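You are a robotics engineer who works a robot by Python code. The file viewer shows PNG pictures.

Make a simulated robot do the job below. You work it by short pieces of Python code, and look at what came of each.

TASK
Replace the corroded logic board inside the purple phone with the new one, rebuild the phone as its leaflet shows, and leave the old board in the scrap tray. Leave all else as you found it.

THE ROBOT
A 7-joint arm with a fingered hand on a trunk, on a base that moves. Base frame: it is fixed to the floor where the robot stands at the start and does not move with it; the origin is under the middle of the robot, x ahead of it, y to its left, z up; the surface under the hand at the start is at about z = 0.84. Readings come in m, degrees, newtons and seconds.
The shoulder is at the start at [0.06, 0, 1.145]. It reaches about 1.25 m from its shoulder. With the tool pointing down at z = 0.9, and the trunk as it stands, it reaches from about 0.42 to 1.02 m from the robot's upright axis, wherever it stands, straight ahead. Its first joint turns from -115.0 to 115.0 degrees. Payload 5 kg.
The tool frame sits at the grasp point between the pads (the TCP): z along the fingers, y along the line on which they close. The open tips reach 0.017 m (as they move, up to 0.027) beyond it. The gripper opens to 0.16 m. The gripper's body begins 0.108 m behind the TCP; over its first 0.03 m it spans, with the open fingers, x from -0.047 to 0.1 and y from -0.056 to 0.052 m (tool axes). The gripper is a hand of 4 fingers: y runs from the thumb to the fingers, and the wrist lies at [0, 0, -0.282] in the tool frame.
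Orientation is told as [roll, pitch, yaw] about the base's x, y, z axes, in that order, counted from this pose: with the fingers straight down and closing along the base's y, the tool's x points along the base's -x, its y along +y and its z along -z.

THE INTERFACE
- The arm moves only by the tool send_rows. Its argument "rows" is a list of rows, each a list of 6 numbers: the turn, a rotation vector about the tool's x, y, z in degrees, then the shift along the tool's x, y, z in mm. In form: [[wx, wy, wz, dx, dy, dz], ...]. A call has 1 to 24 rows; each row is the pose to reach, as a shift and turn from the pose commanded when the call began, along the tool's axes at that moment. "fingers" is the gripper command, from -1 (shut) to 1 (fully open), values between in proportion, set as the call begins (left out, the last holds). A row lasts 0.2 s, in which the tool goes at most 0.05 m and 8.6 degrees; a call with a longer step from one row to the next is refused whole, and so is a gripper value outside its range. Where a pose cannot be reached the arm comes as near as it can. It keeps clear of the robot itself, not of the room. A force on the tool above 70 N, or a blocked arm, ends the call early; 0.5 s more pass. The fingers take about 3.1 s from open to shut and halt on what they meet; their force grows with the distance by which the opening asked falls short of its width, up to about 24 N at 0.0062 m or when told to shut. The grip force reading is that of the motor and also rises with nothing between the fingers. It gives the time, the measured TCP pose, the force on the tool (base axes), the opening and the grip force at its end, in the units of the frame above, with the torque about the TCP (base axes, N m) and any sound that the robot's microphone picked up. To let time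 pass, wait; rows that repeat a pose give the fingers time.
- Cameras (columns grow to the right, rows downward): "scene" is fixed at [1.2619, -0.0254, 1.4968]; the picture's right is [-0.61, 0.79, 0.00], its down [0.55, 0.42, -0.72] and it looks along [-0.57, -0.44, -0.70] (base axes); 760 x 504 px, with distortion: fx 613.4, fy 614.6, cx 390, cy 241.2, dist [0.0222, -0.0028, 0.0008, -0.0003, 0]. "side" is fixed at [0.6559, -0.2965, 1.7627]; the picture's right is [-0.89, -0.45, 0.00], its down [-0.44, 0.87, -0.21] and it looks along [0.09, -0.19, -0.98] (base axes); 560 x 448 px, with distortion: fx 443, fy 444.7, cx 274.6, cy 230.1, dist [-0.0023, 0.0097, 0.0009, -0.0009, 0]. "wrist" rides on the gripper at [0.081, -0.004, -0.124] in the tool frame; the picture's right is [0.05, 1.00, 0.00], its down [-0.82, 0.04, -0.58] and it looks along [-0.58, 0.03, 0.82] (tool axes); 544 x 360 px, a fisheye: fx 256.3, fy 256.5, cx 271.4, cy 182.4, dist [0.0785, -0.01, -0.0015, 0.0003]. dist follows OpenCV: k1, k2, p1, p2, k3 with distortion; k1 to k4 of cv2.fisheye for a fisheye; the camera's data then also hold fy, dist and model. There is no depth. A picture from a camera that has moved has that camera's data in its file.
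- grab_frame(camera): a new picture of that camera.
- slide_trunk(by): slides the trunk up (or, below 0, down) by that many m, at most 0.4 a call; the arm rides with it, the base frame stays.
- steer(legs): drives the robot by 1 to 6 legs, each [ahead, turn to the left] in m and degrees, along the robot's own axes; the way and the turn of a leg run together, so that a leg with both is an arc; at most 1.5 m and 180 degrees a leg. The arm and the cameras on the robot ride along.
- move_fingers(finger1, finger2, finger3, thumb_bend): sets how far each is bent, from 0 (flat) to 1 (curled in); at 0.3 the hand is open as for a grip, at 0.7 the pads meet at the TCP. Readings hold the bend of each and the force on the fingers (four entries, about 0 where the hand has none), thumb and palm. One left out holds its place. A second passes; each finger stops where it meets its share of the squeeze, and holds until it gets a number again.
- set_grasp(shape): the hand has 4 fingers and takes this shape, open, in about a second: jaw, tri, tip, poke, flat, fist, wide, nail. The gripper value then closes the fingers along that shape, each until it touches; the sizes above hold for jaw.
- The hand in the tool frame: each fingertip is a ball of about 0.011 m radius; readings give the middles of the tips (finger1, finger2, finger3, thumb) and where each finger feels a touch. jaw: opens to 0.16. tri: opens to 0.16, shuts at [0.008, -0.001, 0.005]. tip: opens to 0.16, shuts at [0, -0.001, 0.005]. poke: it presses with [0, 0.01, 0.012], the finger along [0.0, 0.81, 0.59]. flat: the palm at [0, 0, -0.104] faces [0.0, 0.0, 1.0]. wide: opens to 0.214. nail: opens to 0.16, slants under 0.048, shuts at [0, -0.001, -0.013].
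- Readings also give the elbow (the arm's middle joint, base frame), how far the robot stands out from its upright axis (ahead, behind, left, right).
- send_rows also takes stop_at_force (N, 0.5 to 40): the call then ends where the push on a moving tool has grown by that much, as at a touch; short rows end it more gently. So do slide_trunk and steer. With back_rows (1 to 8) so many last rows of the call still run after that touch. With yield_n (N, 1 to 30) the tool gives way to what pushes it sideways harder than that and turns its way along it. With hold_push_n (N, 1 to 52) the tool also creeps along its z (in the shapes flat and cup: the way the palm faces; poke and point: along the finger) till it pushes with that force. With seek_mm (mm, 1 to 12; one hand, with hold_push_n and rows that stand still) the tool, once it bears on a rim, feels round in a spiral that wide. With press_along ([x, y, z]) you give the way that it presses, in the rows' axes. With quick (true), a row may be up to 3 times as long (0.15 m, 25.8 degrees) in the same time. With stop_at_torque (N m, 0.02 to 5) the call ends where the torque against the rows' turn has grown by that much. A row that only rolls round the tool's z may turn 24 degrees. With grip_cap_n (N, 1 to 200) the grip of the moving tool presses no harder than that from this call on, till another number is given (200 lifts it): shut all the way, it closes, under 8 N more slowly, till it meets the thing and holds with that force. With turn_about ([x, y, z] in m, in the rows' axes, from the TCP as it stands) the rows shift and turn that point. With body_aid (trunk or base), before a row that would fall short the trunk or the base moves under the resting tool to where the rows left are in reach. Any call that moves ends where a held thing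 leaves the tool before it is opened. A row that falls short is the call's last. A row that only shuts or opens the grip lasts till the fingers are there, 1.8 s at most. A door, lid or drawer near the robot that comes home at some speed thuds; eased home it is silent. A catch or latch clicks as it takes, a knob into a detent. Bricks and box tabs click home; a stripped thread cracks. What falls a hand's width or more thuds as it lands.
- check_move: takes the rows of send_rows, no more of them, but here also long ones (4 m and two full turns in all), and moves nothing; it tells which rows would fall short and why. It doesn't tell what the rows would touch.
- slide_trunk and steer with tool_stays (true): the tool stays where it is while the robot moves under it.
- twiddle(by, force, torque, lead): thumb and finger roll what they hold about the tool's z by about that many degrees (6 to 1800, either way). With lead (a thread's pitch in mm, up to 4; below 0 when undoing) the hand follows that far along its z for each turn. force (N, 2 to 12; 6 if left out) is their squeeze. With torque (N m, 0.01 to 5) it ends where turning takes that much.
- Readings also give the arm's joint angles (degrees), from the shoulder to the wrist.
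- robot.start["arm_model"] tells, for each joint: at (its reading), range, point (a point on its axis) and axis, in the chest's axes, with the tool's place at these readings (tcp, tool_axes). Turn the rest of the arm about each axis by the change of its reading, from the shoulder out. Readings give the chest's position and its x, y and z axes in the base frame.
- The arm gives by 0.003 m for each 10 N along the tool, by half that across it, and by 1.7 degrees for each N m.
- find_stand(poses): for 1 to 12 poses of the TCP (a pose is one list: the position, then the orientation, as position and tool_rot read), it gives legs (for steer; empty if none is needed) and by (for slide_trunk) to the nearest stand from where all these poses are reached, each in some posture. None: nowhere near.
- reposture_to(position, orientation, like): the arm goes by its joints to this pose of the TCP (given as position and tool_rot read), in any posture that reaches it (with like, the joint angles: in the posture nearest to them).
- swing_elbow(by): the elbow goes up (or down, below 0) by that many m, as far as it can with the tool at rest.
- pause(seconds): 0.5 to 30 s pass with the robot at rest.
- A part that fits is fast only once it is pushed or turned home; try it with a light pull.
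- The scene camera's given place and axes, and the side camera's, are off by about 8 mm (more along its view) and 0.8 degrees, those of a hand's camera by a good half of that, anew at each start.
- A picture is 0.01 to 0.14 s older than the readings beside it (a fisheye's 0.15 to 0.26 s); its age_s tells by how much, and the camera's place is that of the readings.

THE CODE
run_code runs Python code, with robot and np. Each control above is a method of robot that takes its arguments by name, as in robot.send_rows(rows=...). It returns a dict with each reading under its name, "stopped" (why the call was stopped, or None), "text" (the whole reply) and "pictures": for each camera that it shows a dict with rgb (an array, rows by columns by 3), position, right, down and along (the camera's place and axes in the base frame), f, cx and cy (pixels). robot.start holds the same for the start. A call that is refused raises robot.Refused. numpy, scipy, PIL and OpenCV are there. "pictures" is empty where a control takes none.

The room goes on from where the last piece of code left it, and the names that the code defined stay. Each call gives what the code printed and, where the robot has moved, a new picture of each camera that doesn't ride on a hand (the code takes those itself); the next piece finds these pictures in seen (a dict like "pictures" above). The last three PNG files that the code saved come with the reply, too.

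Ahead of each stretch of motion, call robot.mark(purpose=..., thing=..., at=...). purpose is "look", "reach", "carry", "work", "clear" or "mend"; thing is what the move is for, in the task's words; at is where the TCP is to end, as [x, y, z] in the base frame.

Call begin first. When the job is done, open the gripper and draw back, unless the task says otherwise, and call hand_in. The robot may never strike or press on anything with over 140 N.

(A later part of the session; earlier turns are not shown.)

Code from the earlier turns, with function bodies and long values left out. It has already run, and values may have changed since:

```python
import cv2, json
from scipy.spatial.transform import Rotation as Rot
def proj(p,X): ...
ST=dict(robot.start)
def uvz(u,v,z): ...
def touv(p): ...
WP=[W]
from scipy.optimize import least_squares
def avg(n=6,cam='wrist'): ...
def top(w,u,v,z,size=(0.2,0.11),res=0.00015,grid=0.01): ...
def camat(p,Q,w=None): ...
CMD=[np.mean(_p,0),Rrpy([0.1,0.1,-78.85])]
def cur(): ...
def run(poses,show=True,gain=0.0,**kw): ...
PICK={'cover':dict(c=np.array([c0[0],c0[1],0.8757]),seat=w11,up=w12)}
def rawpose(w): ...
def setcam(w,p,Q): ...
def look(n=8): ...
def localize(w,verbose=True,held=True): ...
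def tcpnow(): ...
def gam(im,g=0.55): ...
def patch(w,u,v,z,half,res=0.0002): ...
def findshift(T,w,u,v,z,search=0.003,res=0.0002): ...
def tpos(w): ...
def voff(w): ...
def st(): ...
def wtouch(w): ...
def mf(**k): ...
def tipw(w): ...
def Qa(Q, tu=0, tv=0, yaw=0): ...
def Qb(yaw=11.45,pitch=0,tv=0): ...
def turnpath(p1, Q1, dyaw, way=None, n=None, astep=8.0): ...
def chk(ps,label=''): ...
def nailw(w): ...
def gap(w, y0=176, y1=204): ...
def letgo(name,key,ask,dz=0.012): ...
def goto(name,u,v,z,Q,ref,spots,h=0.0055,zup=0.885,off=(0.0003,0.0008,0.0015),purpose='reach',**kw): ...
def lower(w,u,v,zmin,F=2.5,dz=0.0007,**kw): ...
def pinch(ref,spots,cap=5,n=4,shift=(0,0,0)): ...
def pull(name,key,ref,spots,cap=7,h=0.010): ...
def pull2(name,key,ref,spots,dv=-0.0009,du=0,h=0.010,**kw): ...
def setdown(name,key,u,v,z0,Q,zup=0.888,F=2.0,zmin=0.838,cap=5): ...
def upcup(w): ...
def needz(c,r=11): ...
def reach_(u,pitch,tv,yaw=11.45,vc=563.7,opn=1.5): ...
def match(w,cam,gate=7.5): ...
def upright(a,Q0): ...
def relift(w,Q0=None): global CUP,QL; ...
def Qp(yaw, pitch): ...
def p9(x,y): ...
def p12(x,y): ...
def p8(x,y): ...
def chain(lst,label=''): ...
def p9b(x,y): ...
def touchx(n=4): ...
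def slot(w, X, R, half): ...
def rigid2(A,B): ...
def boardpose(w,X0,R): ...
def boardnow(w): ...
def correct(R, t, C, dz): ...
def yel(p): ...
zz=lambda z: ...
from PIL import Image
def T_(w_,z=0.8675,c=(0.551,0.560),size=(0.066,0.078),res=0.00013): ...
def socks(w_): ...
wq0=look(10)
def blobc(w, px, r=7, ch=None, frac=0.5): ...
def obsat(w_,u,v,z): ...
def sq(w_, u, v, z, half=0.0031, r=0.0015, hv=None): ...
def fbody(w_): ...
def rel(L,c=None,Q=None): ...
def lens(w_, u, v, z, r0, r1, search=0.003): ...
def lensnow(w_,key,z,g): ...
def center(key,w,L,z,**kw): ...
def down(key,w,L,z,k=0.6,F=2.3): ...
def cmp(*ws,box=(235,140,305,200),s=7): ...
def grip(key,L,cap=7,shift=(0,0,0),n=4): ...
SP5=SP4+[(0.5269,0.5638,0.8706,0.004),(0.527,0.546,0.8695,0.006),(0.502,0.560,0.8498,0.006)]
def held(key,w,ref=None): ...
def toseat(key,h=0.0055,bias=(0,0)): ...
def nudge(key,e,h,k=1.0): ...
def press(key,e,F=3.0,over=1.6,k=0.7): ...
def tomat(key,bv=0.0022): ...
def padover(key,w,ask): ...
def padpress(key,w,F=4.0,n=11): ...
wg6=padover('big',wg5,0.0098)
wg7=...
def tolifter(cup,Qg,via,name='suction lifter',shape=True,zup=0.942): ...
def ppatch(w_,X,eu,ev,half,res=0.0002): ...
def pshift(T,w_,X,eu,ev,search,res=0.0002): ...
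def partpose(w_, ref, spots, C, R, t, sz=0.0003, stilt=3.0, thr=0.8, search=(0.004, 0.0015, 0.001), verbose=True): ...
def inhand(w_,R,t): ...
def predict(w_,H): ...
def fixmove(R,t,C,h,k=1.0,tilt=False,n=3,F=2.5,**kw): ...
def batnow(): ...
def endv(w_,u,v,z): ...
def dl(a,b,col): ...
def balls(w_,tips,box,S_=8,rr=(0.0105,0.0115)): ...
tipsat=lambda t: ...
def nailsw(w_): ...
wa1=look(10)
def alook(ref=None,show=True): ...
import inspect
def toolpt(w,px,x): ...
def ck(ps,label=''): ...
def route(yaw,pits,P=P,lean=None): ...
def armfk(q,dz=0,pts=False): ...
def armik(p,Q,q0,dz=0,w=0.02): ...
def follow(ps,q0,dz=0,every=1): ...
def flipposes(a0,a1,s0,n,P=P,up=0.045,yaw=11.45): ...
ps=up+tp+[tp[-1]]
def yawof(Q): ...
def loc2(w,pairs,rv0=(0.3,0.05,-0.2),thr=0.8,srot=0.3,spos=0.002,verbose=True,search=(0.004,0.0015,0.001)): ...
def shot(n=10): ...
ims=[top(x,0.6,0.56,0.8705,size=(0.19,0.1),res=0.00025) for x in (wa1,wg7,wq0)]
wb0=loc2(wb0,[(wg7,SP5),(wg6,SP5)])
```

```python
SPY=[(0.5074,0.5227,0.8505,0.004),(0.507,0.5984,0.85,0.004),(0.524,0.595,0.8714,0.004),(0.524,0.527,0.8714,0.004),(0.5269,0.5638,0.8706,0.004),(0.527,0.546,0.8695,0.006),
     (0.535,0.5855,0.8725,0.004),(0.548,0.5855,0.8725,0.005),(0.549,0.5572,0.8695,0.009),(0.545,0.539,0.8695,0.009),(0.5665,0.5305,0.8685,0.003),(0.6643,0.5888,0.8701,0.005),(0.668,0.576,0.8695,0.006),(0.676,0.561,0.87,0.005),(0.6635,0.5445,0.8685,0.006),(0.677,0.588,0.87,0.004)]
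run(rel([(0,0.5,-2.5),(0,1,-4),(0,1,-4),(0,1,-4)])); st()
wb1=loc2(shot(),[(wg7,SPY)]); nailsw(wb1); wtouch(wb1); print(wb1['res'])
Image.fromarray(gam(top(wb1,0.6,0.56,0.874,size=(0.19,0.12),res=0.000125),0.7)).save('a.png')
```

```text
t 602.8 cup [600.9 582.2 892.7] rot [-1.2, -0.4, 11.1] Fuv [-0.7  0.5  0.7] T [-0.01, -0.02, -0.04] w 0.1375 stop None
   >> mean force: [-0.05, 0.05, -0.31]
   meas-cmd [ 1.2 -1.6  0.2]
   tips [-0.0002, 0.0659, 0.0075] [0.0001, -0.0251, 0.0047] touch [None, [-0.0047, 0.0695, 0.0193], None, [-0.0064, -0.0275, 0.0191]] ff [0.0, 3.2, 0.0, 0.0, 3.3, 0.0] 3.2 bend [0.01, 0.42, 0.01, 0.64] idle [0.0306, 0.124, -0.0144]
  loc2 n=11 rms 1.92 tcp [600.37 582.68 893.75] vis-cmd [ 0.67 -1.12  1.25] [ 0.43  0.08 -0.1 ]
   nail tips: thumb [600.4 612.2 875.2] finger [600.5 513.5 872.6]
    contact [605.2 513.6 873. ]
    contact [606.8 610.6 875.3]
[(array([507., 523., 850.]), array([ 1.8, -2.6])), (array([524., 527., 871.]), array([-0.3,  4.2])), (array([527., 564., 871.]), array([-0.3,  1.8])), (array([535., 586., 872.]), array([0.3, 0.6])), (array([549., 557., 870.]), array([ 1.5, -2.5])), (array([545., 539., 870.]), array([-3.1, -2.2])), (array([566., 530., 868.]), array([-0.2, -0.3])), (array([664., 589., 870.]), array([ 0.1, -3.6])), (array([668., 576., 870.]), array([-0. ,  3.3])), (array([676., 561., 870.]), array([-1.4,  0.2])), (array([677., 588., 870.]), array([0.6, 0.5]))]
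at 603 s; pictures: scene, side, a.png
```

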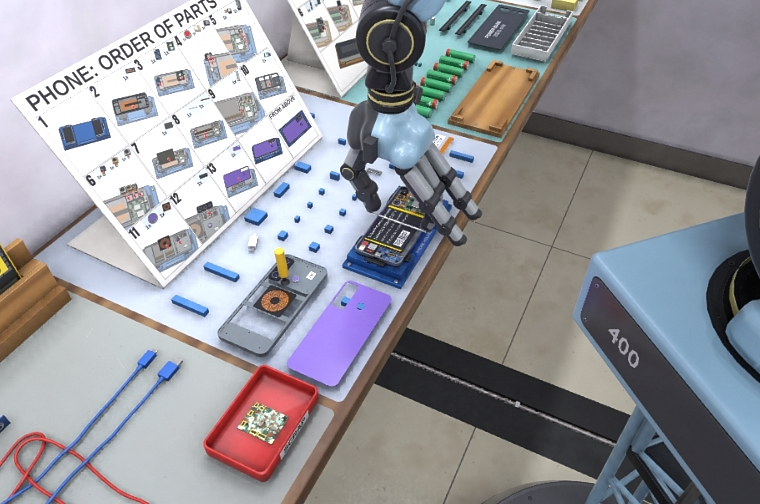

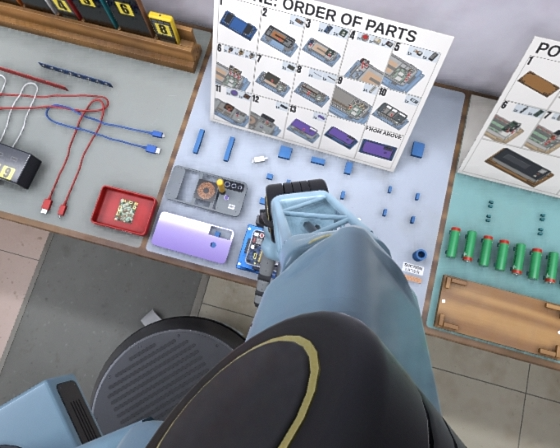

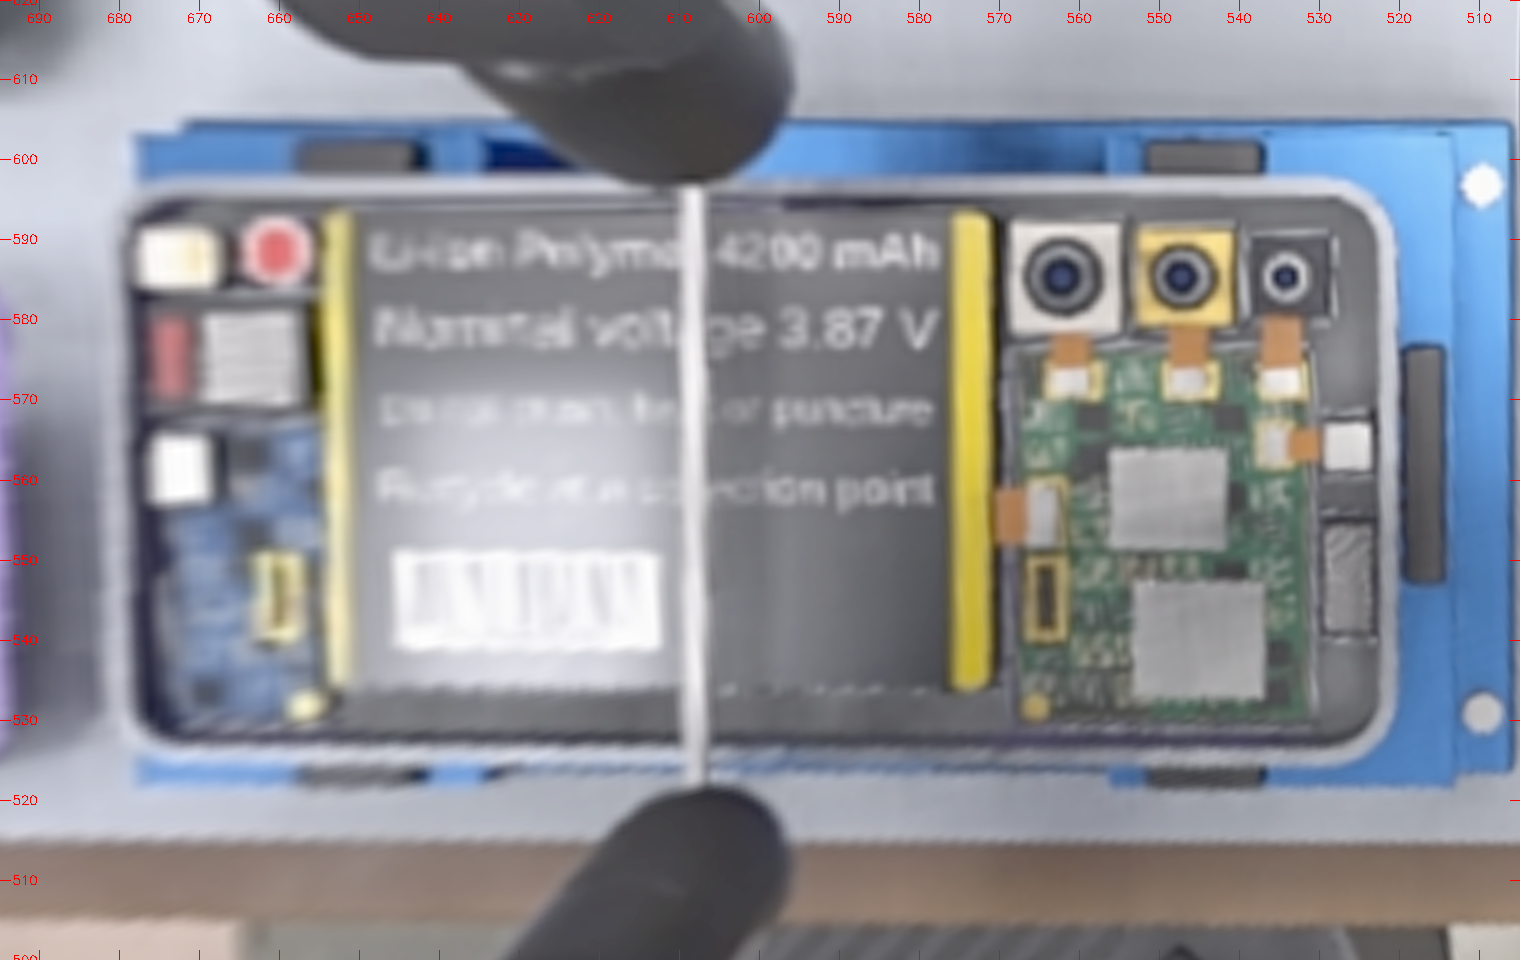

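```python
c=tcpnow(); Q1=Qa(cur()[1],0,-0.8)
print(touv(cur()[1][:,1]),touv(Q1[:,1]))
ps=[(uvz(c[0],c[1],c[2]-dz*1e-3),Q1) for dz in (1.2,2.2,3.0,3.8,4.6,5.4)]
run(ps,stop_at_force=2.2); st()
wb2=loc2(shot(),[(wg7,SPY)]); nailsw(wb2); wtouch(wb2)
Image.fromarray(gam(top(wb2,0.6,0.56,0.872,size=(0.19,0.12),res=0.000125),0.7)).save('a.png')
```

```text
[ 0.0001 -0.9996 -0.0288] [ 0.0001 -0.9999 -0.0149]
t 604.6 cup [600.8 583.4 888.3] rot [-0.6, -0.2, 11.3] Fuv [ 0.5  0.6 -0.2] T [-0.01, 0.0, -0.03] w 0.1355 stop stopped in row 6: the held thing left the tool; the commanded pose is now the measured one
   >> stopped in row 6: the held thing left the tool; the commanded pose is now the measured one
   tips [-0.0002, 0.0659, 0.0075] [-0.0005, -0.022, 0.0041] touch None ff [0.0, 0.1, 0.0, 0.0, 0.0, 0.0] 0.1 bend [0.01, 0.42, 0.01, 0.66] idle [0.0306, 0.124, -0.0144]
  loc2 n=10 rms 2.01 tcp [600.21 583.86 889.1 ] vis-cmd [-0.54  0.49  0.8 ] [ 0.24  0.11 -0.01]
   nail tips: thumb [600.2 610.  870.7] finger [600.4 514.4 869. ]
at 605 s; pictures: scene, side, a.png
```

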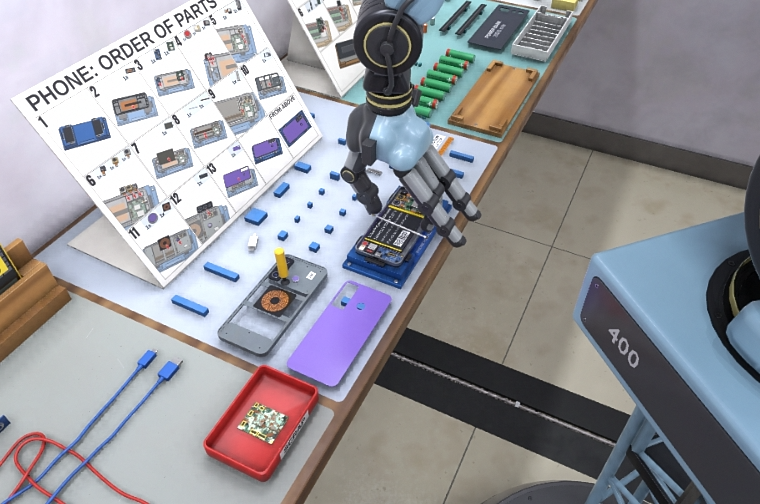

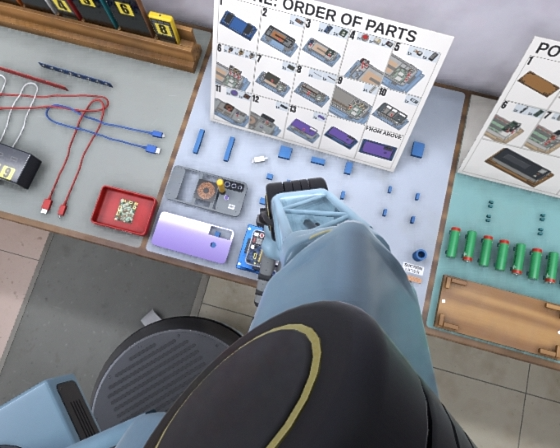

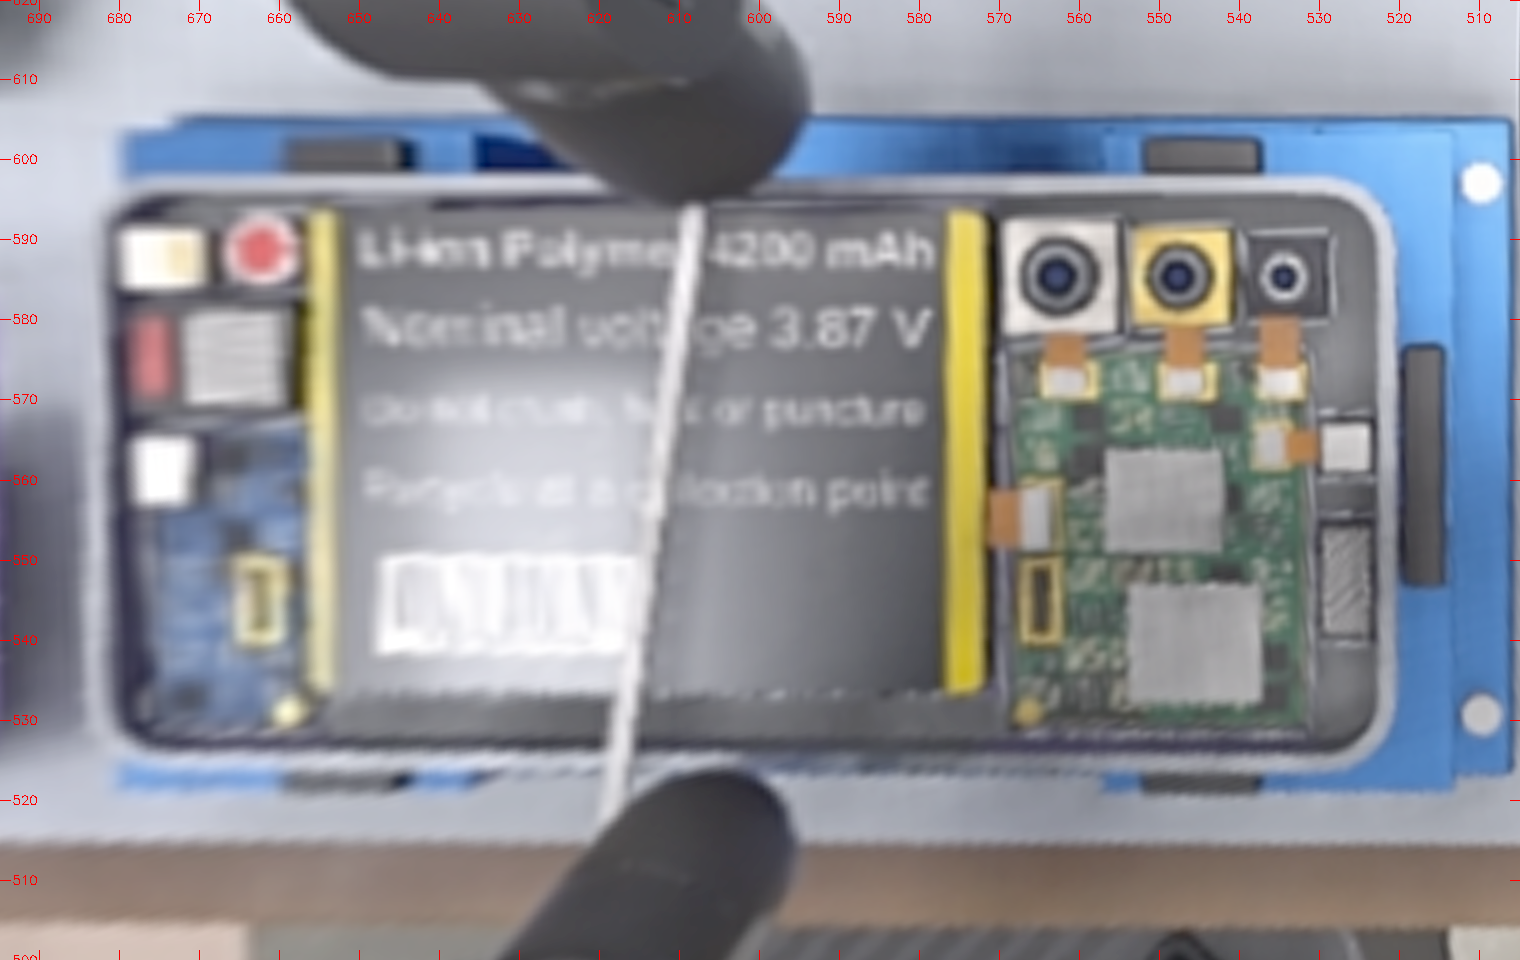

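```python
CMD[1]=Q1
robot.mark(purpose='mend',thing='antenna',at=list(cur()[0]))
mf(finger2=0.41,thumb_bend=0.425)
wb3=loc2(shot(),[(wg7,SPY)])
Image.fromarray(gam(top(wb3,0.612,0.56,0.872,size=(0.11,0.125),res=0.000125),0.7)).save('a.png')
print(ST['joint angles'])
```

```text
t 605.8 cup [600.7 583.3 888.3] rot [-0.6, -0.2, 11.3] Fuv [ 0.1 -0.2 -0.4] T [0.0, 0.02, 0.0] w 0.1797 stop None
   >> mean force: [0.14, 0.1, -0.09]
   tips [-0.0004, 0.0674, 0.0068] [-0.0001, -0.0679, 0.0037] touch None ff [0.0, 0.0, 0.0, 0.1, 0.1, 0.0] 0.0 bend [0.01, 0.41, 0.01, 0.44] idle [0.0306, 0.124, -0.0144]
  loc2 n=10 rms 2.08 tcp [600.17 583.85 889.39] vis-cmd [-0.59  0.49  1.09] [ 0.29  0.17 -0.14]
[99.9, 47.3, 29.4, 122.4, 122.1, -24.6, 22.2]
at 606 s; pictures: scene, side, a.png
```

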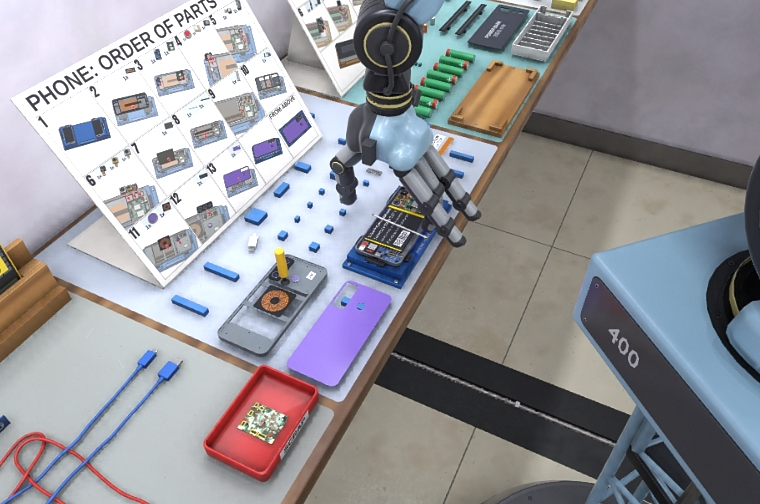

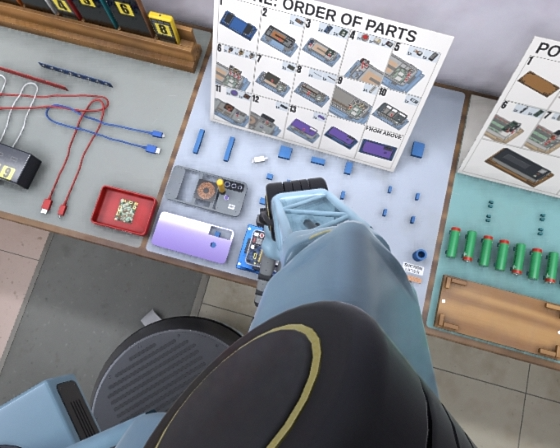

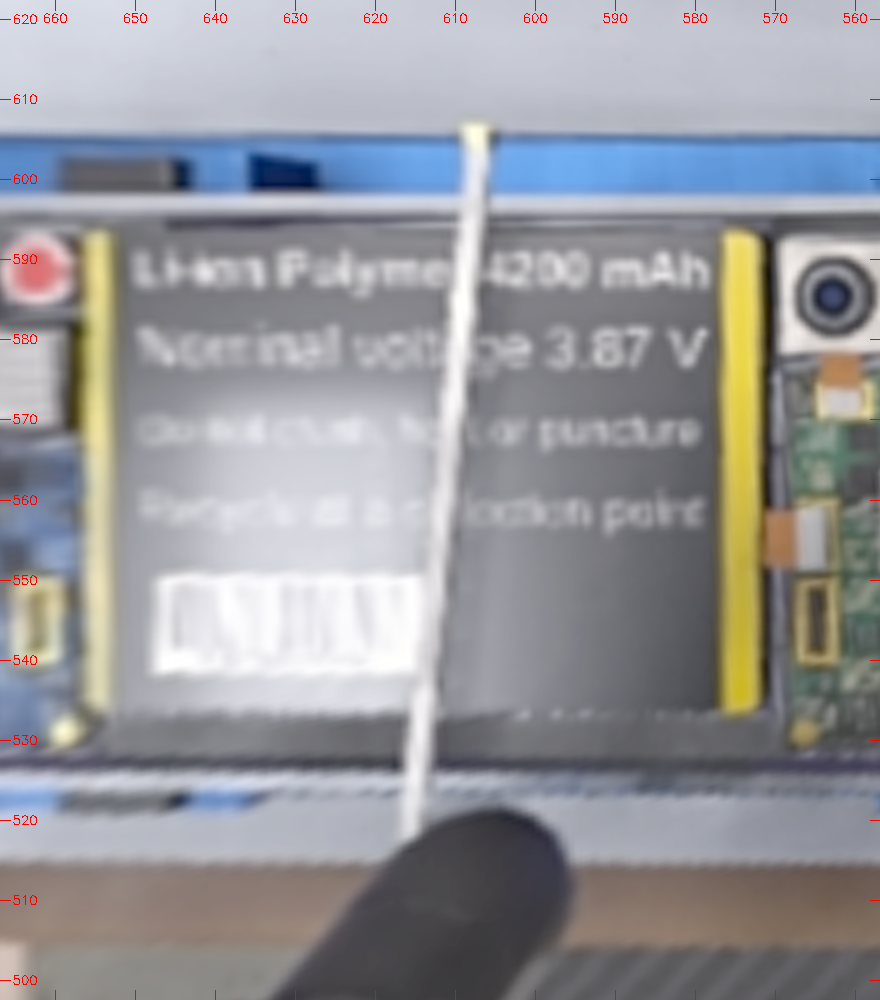

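```python
PC=np.array([0,0.002,0.0051])   # middle of the pad pinch, tool frame
def Qflip(ang,pitch,side=0):
    # ang: yaw; the line through the two ball centres stays level
    return Qa(Qp(ang,pitch)@Rot.from_euler('x',-1.0,degrees=True).as_matrix(),0,side)
L=np.array([0,0.1205,0.002]); print((Qflip(6.15,62)@L*1000).round(1),(touv(Qflip(6.15,0)@L)*1000).round(1),(touv(Qflip(6.15,62)@L)*1000).round(1))
p0,Q0=cur(); X0=touv(p0+Q0@PC); X1=np.array([0.6118,0.5579,0.8765])
ps=[]; n=11
for i in range(1,n+1):
    f=i/n; g=f-0.6*np.sin(2*np.pi*f)/(2*np.pi); fv_=min(1,f*3.2); fv_=fv_*fv_*(3-2*fv_)
    gu=np.clip((f-0.2)/0.8,0,1); gu=gu*gu*(3-2*gu)
    X=np.array([X0[0]+(X1[0]-X0[0])*gu,X0[1]+(X1[1]-X0[1])*fv_,X0[2]+(X1[2]-X0[2])*gu+0.003*np.sin(np.pi*f)])
    Q=Qflip(11.45-5.3*g,62*g*0.999); ps.append((uvz(*X)-Q@PC,Q))
ps+=[ps[-1]]*2
print([np.degrees(np.linalg.norm(Rot.from_matrix(a[1].T@b[1]).as_rotvec())).round(1) for a,b in zip([cur()]+ps,ps)])
r=chk(ps); print(r['text'])
```

```text
[-12.8 119.8   0. ] [  11.1 -120.     0.1] [  11.2 -120.     0. ]
[np.float64(3.2), np.float64(3.5), np.float64(5.2), np.float64(7.0), np.float64(8.5), np.float64(9.0), np.float64(8.5), np.float64(7.0), np.float64(5.2), np.float64(3.5), np.float64(2.4), np.float64(0.0), np.float64(0.0)]
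 every row is in reach
every row is in reach
fingertips at the last pose, as now bent (base frame): [[0.702, -0.303, 0.914], [0.703, -0.359, 0.877], [0.73, -0.3, 0.861], [0.717, -0.494, 0.877]]
at 606 s; pictures: scene, side
```

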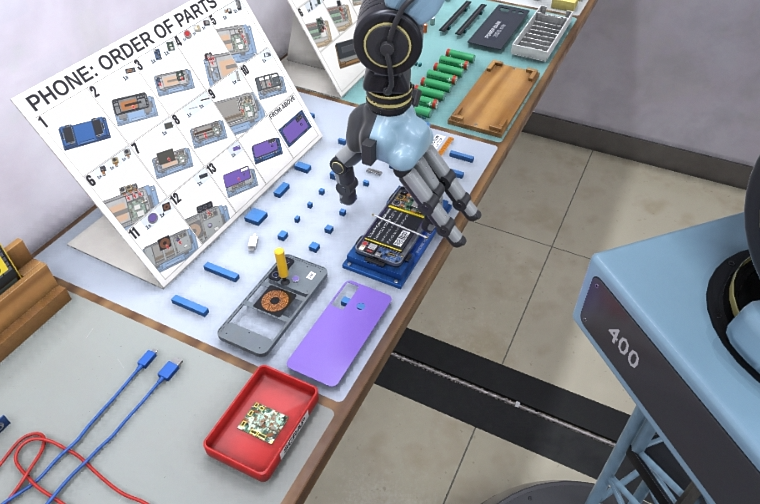

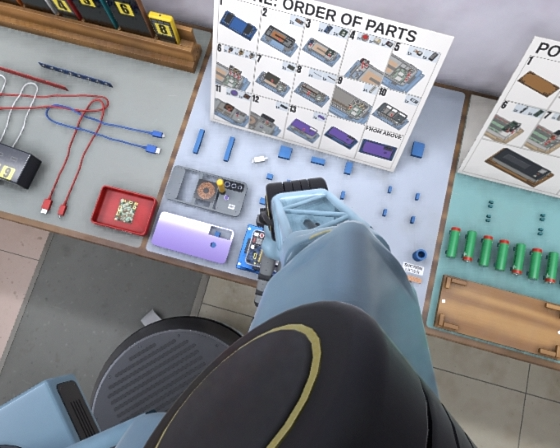

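```python
ps=[]; n=13
for i in range(1,n+1):
    f=i/n; g=f-0.6*np.sin(2*np.pi*f)/(2*np.pi); fv_=min(1,f*3.2); fv_=fv_*fv_*(3-2*fv_)
    gu=np.clip((f-0.2)/0.8,0,1); gu=gu*gu*(3-2*gu)
    X=np.array([X0[0]+(X1[0]-X0[0])*gu,X0[1]+(X1[1]-X0[1])*fv_,X0[2]+(X1[2]-X0[2])*gu+0.003*np.sin(np.pi*f)])
    Q=Qflip(11.45-5.3*g,62*g); ps.append((uvz(*X)-Q@PC,Q))
ps+=[ps[-1]]*2
robot.mark(purpose='mend',thing='antenna',at=list(ps[-1][0]))
run(ps,stop_at_force=8); st(); print(ST['joint angles'])
SPT=[(0.590,0.5885,0.8711,0.006),(0.590,0.5788,0.8711,0.006),(0.590,0.5685,0.8711,0.006),(0.590,0.5585,0.8711,0.006),(0.632,0.5885,0.8711,0.006),(0.632,0.5788,0.8711,0.006),(0.644,0.5885,0.8711,0.006),(0.6475,0.549,0.8711,0.004),(0.6475,0.539,0.8711,0.004),(0.574,0.534,0.8711,0.004),(0.574,0.593,0.8711,0.004)]
wb4=loc2(shot(),[(wb3,SPY[2:]+SPT)],srot=0.5); tipw(wb4)
Image.fromarray(gam(top(wb4,0.612,0.56,0.872,size=(0.17,0.14),res=0.000125),0.7)).save('a.png')
Image.fromarray(gam(wb4['rgb'],0.7)).resize((1360,900),Image.LANCZOS).save('full.png')
```

```text
t 609.2 cup [617.2 559.9 879.4] rot [1.2, 61.9, 6.5] Fuv [-0.3  0.1 -0.9] T [-0.01, 0.0, 0.01] w 0.1804 stop None
   >> mean force: [-0.11, -0.17, 0.24]
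   meas-cmd [ 1.2 -0.5  0.5]
   tips [-0.0004, 0.0674, 0.0068] [-0.0001, -0.0679, 0.0037] touch None ff [0.0, 0.0, 0.1, 0.0, 0.1, 0.1] 0.1 bend [0.01, 0.41, 0.01, 0.43] idle [0.0306, 0.124, -0.0144]
[48.1, 60.6, 3.0, 122.7, 94.0, -64.3, 93.4]
  loc2 n=15 rms 2.27 tcp [616.04 561.35 881.03] vis-cmd [-0.02  0.95  2.15] [ 0.81  0.19 -0.19]
    ball centres: finger [617.7 493.7 879. ] thumb [605.3 628.4 877.7]
at 609 s; pictures: scene, side, a.png, full.png
```

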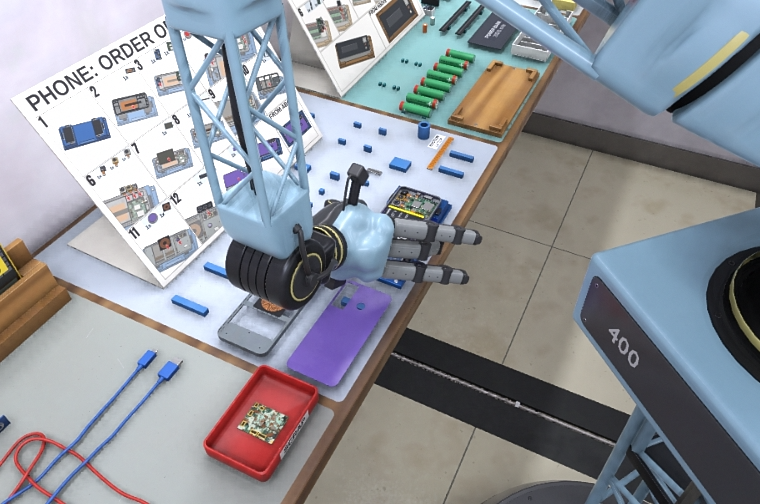

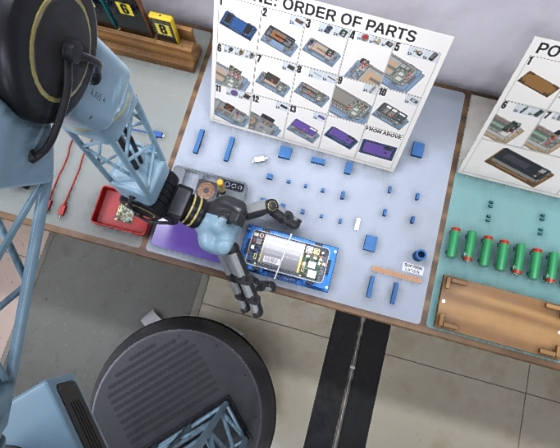

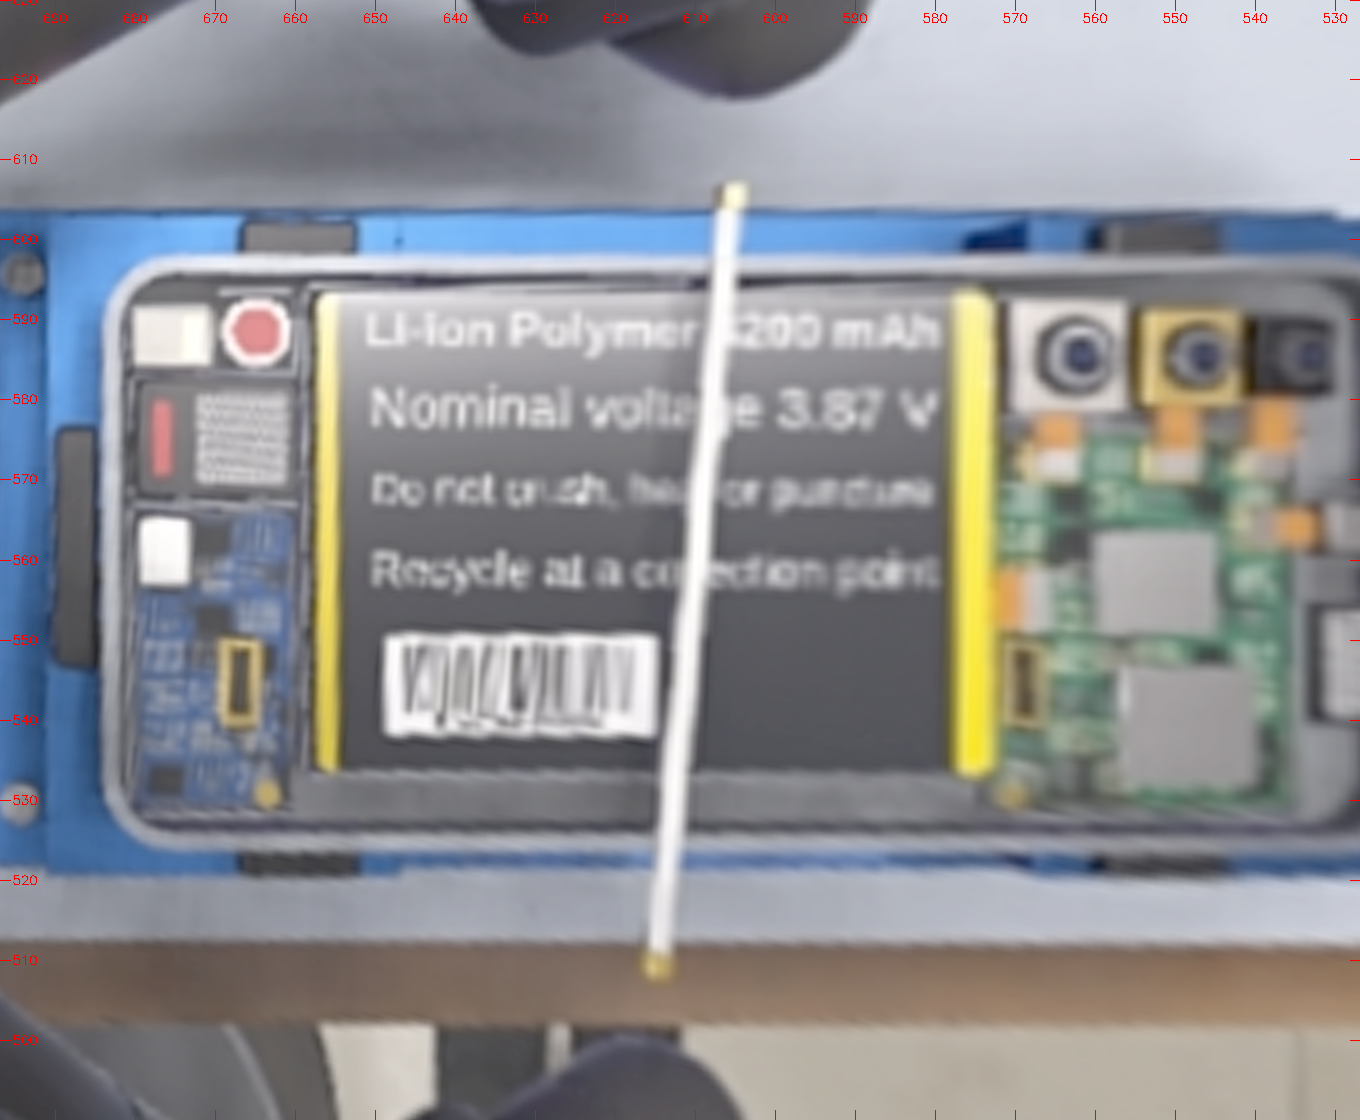

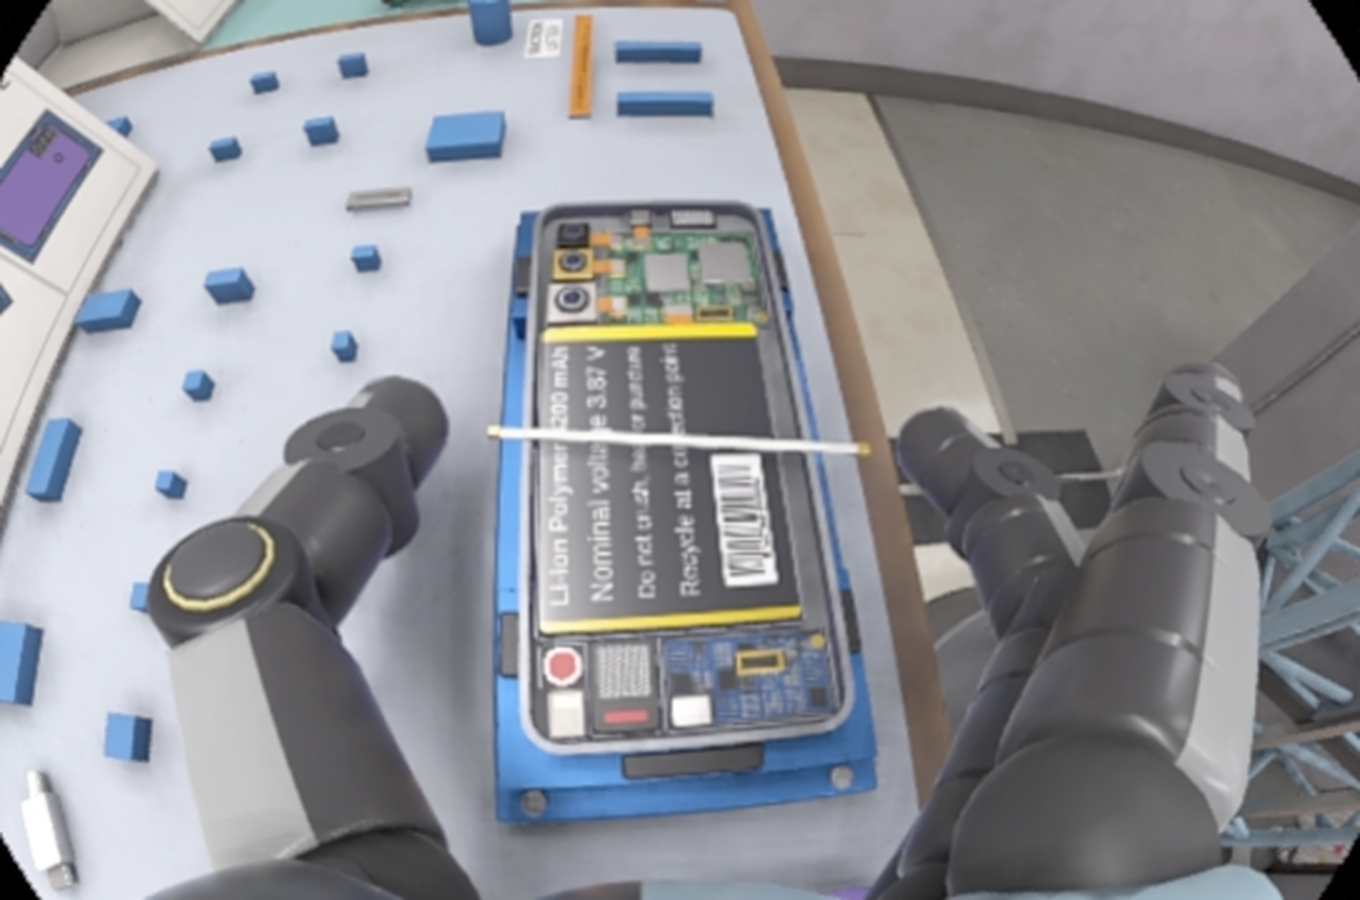

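```python
ims=[]
def tv(w,u,v,z,s=0.016,res=0.00004): return gam(top(w,u,v,z,size=(s,s),res=res,grid=0.004),0.8)
wb4b=dict(wb4); wb4b['rgb']=avg(24)['rgb']
row1=[tv(wb3,0.607,0.603,0.8725),tv(wb4b,0.606,0.603,0.8725),tv(wb4b,0.6148,0.511,0.8725),tv(wq0,0.551,0.520,0.8705)]
cands=[(i,(tpos(WP[i])*1000).round(0),round(yawof(WP[i]['tcp'][1]))) for i in range(55,86)]; print(cands)
row2=[tv(PICK['antenna']['hover'],0.570,0.5296,0.8694),tv(PICK['antenna']['hover'],0.661,0.5296,0.8694),tv(PICK['bracket']['up'],0.570,0.5296,0.8694),tv(PICK['bracket']['up'],0.661,0.5296,0.8694)]
row3=[tv(PICK['flex']['up'],0.570,0.5296,0.8694),tv(PICK['flex']['up'],0.661,0.5296,0.8694),tv(PICK['frame']['hang'],0.570,0.5296,0.8694),tv(PICK['frame']['hang'],0.661,0.5296,0.8694)]
Image.fromarray(np.vstack([np.hstack(r) for r in (row1,row2,row3)])).save('a.png')
```

```text
[(55, array([564., 551., 887.]), -169), (56, array([565., 553., 890.]), -169), (57, array([566., 554., 887.]), -169), (58, array([566., 553., 888.]), -169), (59, array([564., 553., 888.]), -169), (60, array([563., 552., 888.]), -169), (61, array([562., 553., 894.]), -169), (62, array([475., 672., 862.]), -169), (63, array([476., 672., 886.]), -169), (64, array([618., 544., 898.]), -79), (65, array([595., 544., 893.]), -79), (66, array([593., 544., 886.]), -79), (67, array([593., 544., 886.]), -79), (68, array([592., 544., 887.]), -79), (69, array([593., 543., 893.]), -79), (70, array([357., 587., 861.]), -79), (71, array([358., 587., 872.]), -79), (72, array([594., 532., 896.]), -79), (73, array([594., 531., 886.]), -79), (74, array([593., 531., 888.]), -79), (75, array([594., 532., 888.]), -79), (76, array([595., 532., 888.]), -79), (77, array([594., 532., 888.]), -79), (78, array([594., 532., 888.]), -79), (79, array([592., 532.,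 887.]), -79), (80, array([592., 532., 888.]), -78), (81, array([591., 532., 897.]), -78), (82, array([591., 532., 897.]), -78), (83, array([561., 587., 878.]), -169), (84, array([563., 587., 868.]), -169), (85, array([563., 585., 868.]), -168)]
at 609 s; pictures: a.png
```

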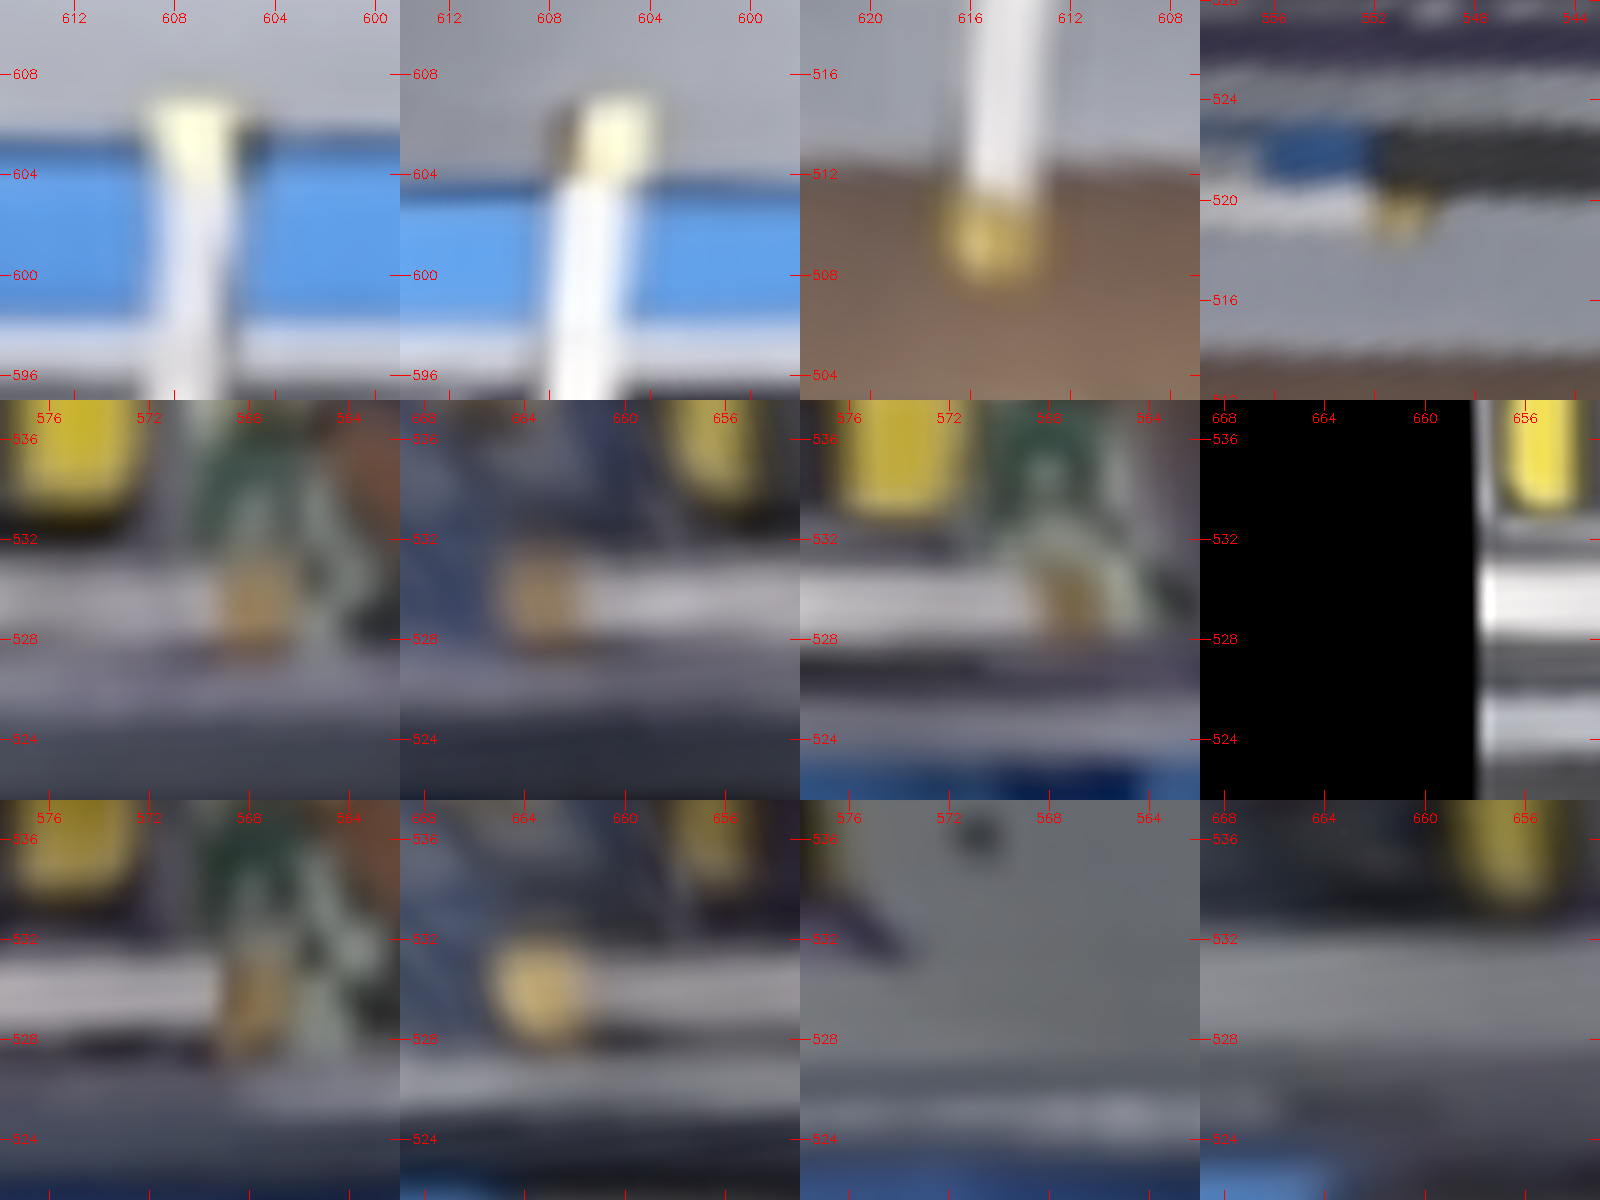

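```python
def prof(w,us,v,z):
    X=np.array([uvz(u,v,z) for u in us]); uv=proj(w,X).astype(np.float32)
    return cv2.remap(w['rgb'].astype(np.float32),uv[None,:,0],uv[None,:,1],cv2.INTER_CUBIC)[0]
wb4['rgb']=wb4b['rgb']
# text plane agreement
for (u,v) in [(0.598,0.5885),(0.620,0.5885),(0.598,0.5788),(0.621,0.5788),(0.600,0.5585),(0.595,0.5685)]:
    d,s=findshift(patch(wb3,u,v,0.8711,0.0045),wb4,u,v,0.8711,0.002); print(u,v,(d*1000).round(2),round(s,2))
us=np.arange(0.600,0.624,0.00005)
def edges(w,v,z=0.8711,ch=0,lin=True):
    uc=0.6073+(0.6068-v)*0.092; us=np.arange(uc-0.006,uc+0.005,0.00005); p=prof(w,us,v,z)[:,ch]; p=(np.maximum(p,0)/255)**(2.2 if lin else 1)
    k=np.argmax(np.convolve(p,np.ones(40)/40,'same')); pk=p[k-8:k+9].mean(); bl=p[max(0,k-65):k-50].mean(); br=p[k+50:k+65].mean()
    i=k
    while i>0 and p[i]>(pk+bl)/2: i-=1
    j=k
    while j<len(p)-1 and p[j]>(pk+br)/2: j+=1
    return us[i]*1000,us[j]*1000
for w_,nm in ((wb3,'from -u'),(wb4,'from +u')):
    print(nm,touv(w_['position']).round(3))
    for lin in (True,False):
        vs=np.r_[np.arange(0.5995,0.6015,0.0005),np.arange(0.582,0.585,0.0005),np.arange(0.572,0.575,0.0005),np.arange(0.562,0.565,0.0005),np.arange(0.528,0.532,0.0005)]
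        E=np.array([edges(w_,v,lin=lin) for v in vs]); c=np.polyfit(vs*1000-605.3,E.mean(1),1); print('  centre at 605.3: %.2f slope %.4f  at 580: %.2f at 509.5: %.2f width %.2f'%(c[1],c[0],np.polyval(c,-25.3),np.polyval(c,-95.8),np.median(E[:,1]-E[:,0])), (E.mean(1)-np.polyval(c,vs*1000-605.3)).round(1))
import matplotlib
```

```text
0.598 0.5885 [0.14 0.03] 0.9
0.62 0.5885 [0.15 0.15] 0.75
0.598 0.5788 [0.05 0.1 ] 0.87
0.621 0.5788 [0.01 0.18] 0.57
0.6 0.5585 [-0.8   0.09] 0.83
0.595 0.5685 [0.17 0.04] 0.9
from -u [0.515 0.585 1.015]
  centre at 605.3: 607.67 slope -0.0996  at 580: 610.19 at 509.5: 617.21 width 2.35 [ 0.1  0.1  0.1 -0.  -0.  -0.  -0.1 -0.1 -0.1  0.   0.1  0.2 -0.   0.   0.1  0.  -0.  -0.  -0.  -0.1 -0.1 -0.1  0.  -0.  -0.   0.   0.1  0.   0.  -0.  -0.
  0.   0.1  0. ]
  centre at 605.3: 607.65 slope -0.0995  at 580: 610.17 at 509.5: 617.18 width 2.77 [ 0.1  0.1  0.1  0.  -0.  -0.  -0.1 -0.1 -0.1  0.   0.1  0.2 -0.   0.   0.   0.   0.  -0.  -0.  -0.2 -0.2 -0.1 -0.1 -0.1 -0.1  0.1  0.1  0.   0.   0.   0.
  0.1  0.   0. ]
from +u [0.687 0.575 1.015]
  centre at 605.3: 605.17 slope -0.0947  at 580: 607.56 at 509.5: 614.24 width 2.55 [ 0.1  0.1  0.1  0.1  0.1  0.1  0.1  0.1  0.1  0.1  0.   0.   0.1  0.  -0.  -0.1 -0.1 -0.2 -0.2 -0.2 -0.1 -0.1 -0.1 -0.1 -0.  -0.1 -0.  -0.  -0.   0.   0.1
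  0.1  0.1  0.2]
  centre at 605.3: 605.17 slope -0.0948  at 580: 607.57 at 509.5: 614.26 width 2.92 [ 0.   0.   0.1  0.1  0.1  0.   0.   0.1  0.1  0.1  0.1  0.1  0.1 -0.  -0.  -0.1 -0.1 -0.2 -0.2 -0.2 -0.1 -0.1 -0.1 -0.1 -0.1 -0.1 -0.   0.   0.   0.   0.1
  0.1  0.2  0.2]
Traceback (most recent call last):
  File "code330", line 22, in <module>
    import matplotlib
ModuleNotFoundError: No module named 'matplotlib'
at 609 s; pictures: none, as the robot has not moved
```

```python
ANT=(np.array([0.6063,0.6053,0.8736]),np.array([0.6155,0.5095,0.8736]))
def padchk(w,ANT):
    pv,Qv=w['vis']; a,b=uvz(*ANT[0]),uvz(*ANT[1])
    at,bt=Qv.T@(a-pv),Qv.T@(b-pv); print('   plugs in tool: thumb',(at*1000).round(1),'finger',(bt*1000).round(1)); tipw(w)
    box=(160,130,400,215); im=balls(w,ST['fingertips'],box,S_=6,rr=(0.0098,0.0124))
    for t in np.linspace(-0.25,1.25,40):
        q=(proj(w,a+(b-a)*t)[0]-box[:2]+0.5)*6; cv2.circle(im,tuple(q.astype(int)),1,(0,255,0),-1)
    Image.fromarray(im).save('a.png')
c=tcpnow(); Qc=cur()[1]
robot.mark(purpose='mend',thing='antenna',at=list(uvz(c[0]-0.0008,c[1]-0.001,c[2]-0.0042)))
run(rel([(-0.4,-0.5,-2),(-0.8,-1,-3.6),(-0.8,-1,-4.2),(-0.8,-1,-4.2),(-0.8,-1,-4.2)]),stop_at_force=4); st()
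wb5=loc2(shot(),[(wb3,SPT+SPY[11:])],srot=0.5); padchk(wb5,ANT)
```

```text
t 610.4 cup [615.9 558.  875.8] rot [1.3, 61.9, 6.5] Fuv [-0.3 -0.4  0.1] T [0.01, -0.01, 0.0] w 0.1804 stop None
   >> mean force: [0.26, 0.04, -0.12]
   meas-cmd [ 0.6 -1.4  1.1]
   tips [-0.0004, 0.0674, 0.0068] [-0.0001, -0.0679, 0.0037] touch None ff [0.1, 0.0, 0.0, 0.0, 0.0, 0.0] 0.1 bend [0.01, 0.41, 0.01, 0.43] idle [0.0306, 0.124, -0.0144]
  loc2 n=9 rms 2.20 tcp [615.08 559.48 877.35] vis-cmd [-0.18  0.08  2.67] [ 0.68 -0.44 -0.23]
   plugs in tool: thumb [ -0.8 -46.6   4.5] finger [-1.7 49.6  6.8]
    ball centres: finger [616.9 491.8 875.1] thumb [604.3 626.5 874.2]
at 610 s; pictures: scene, side, a.png
```

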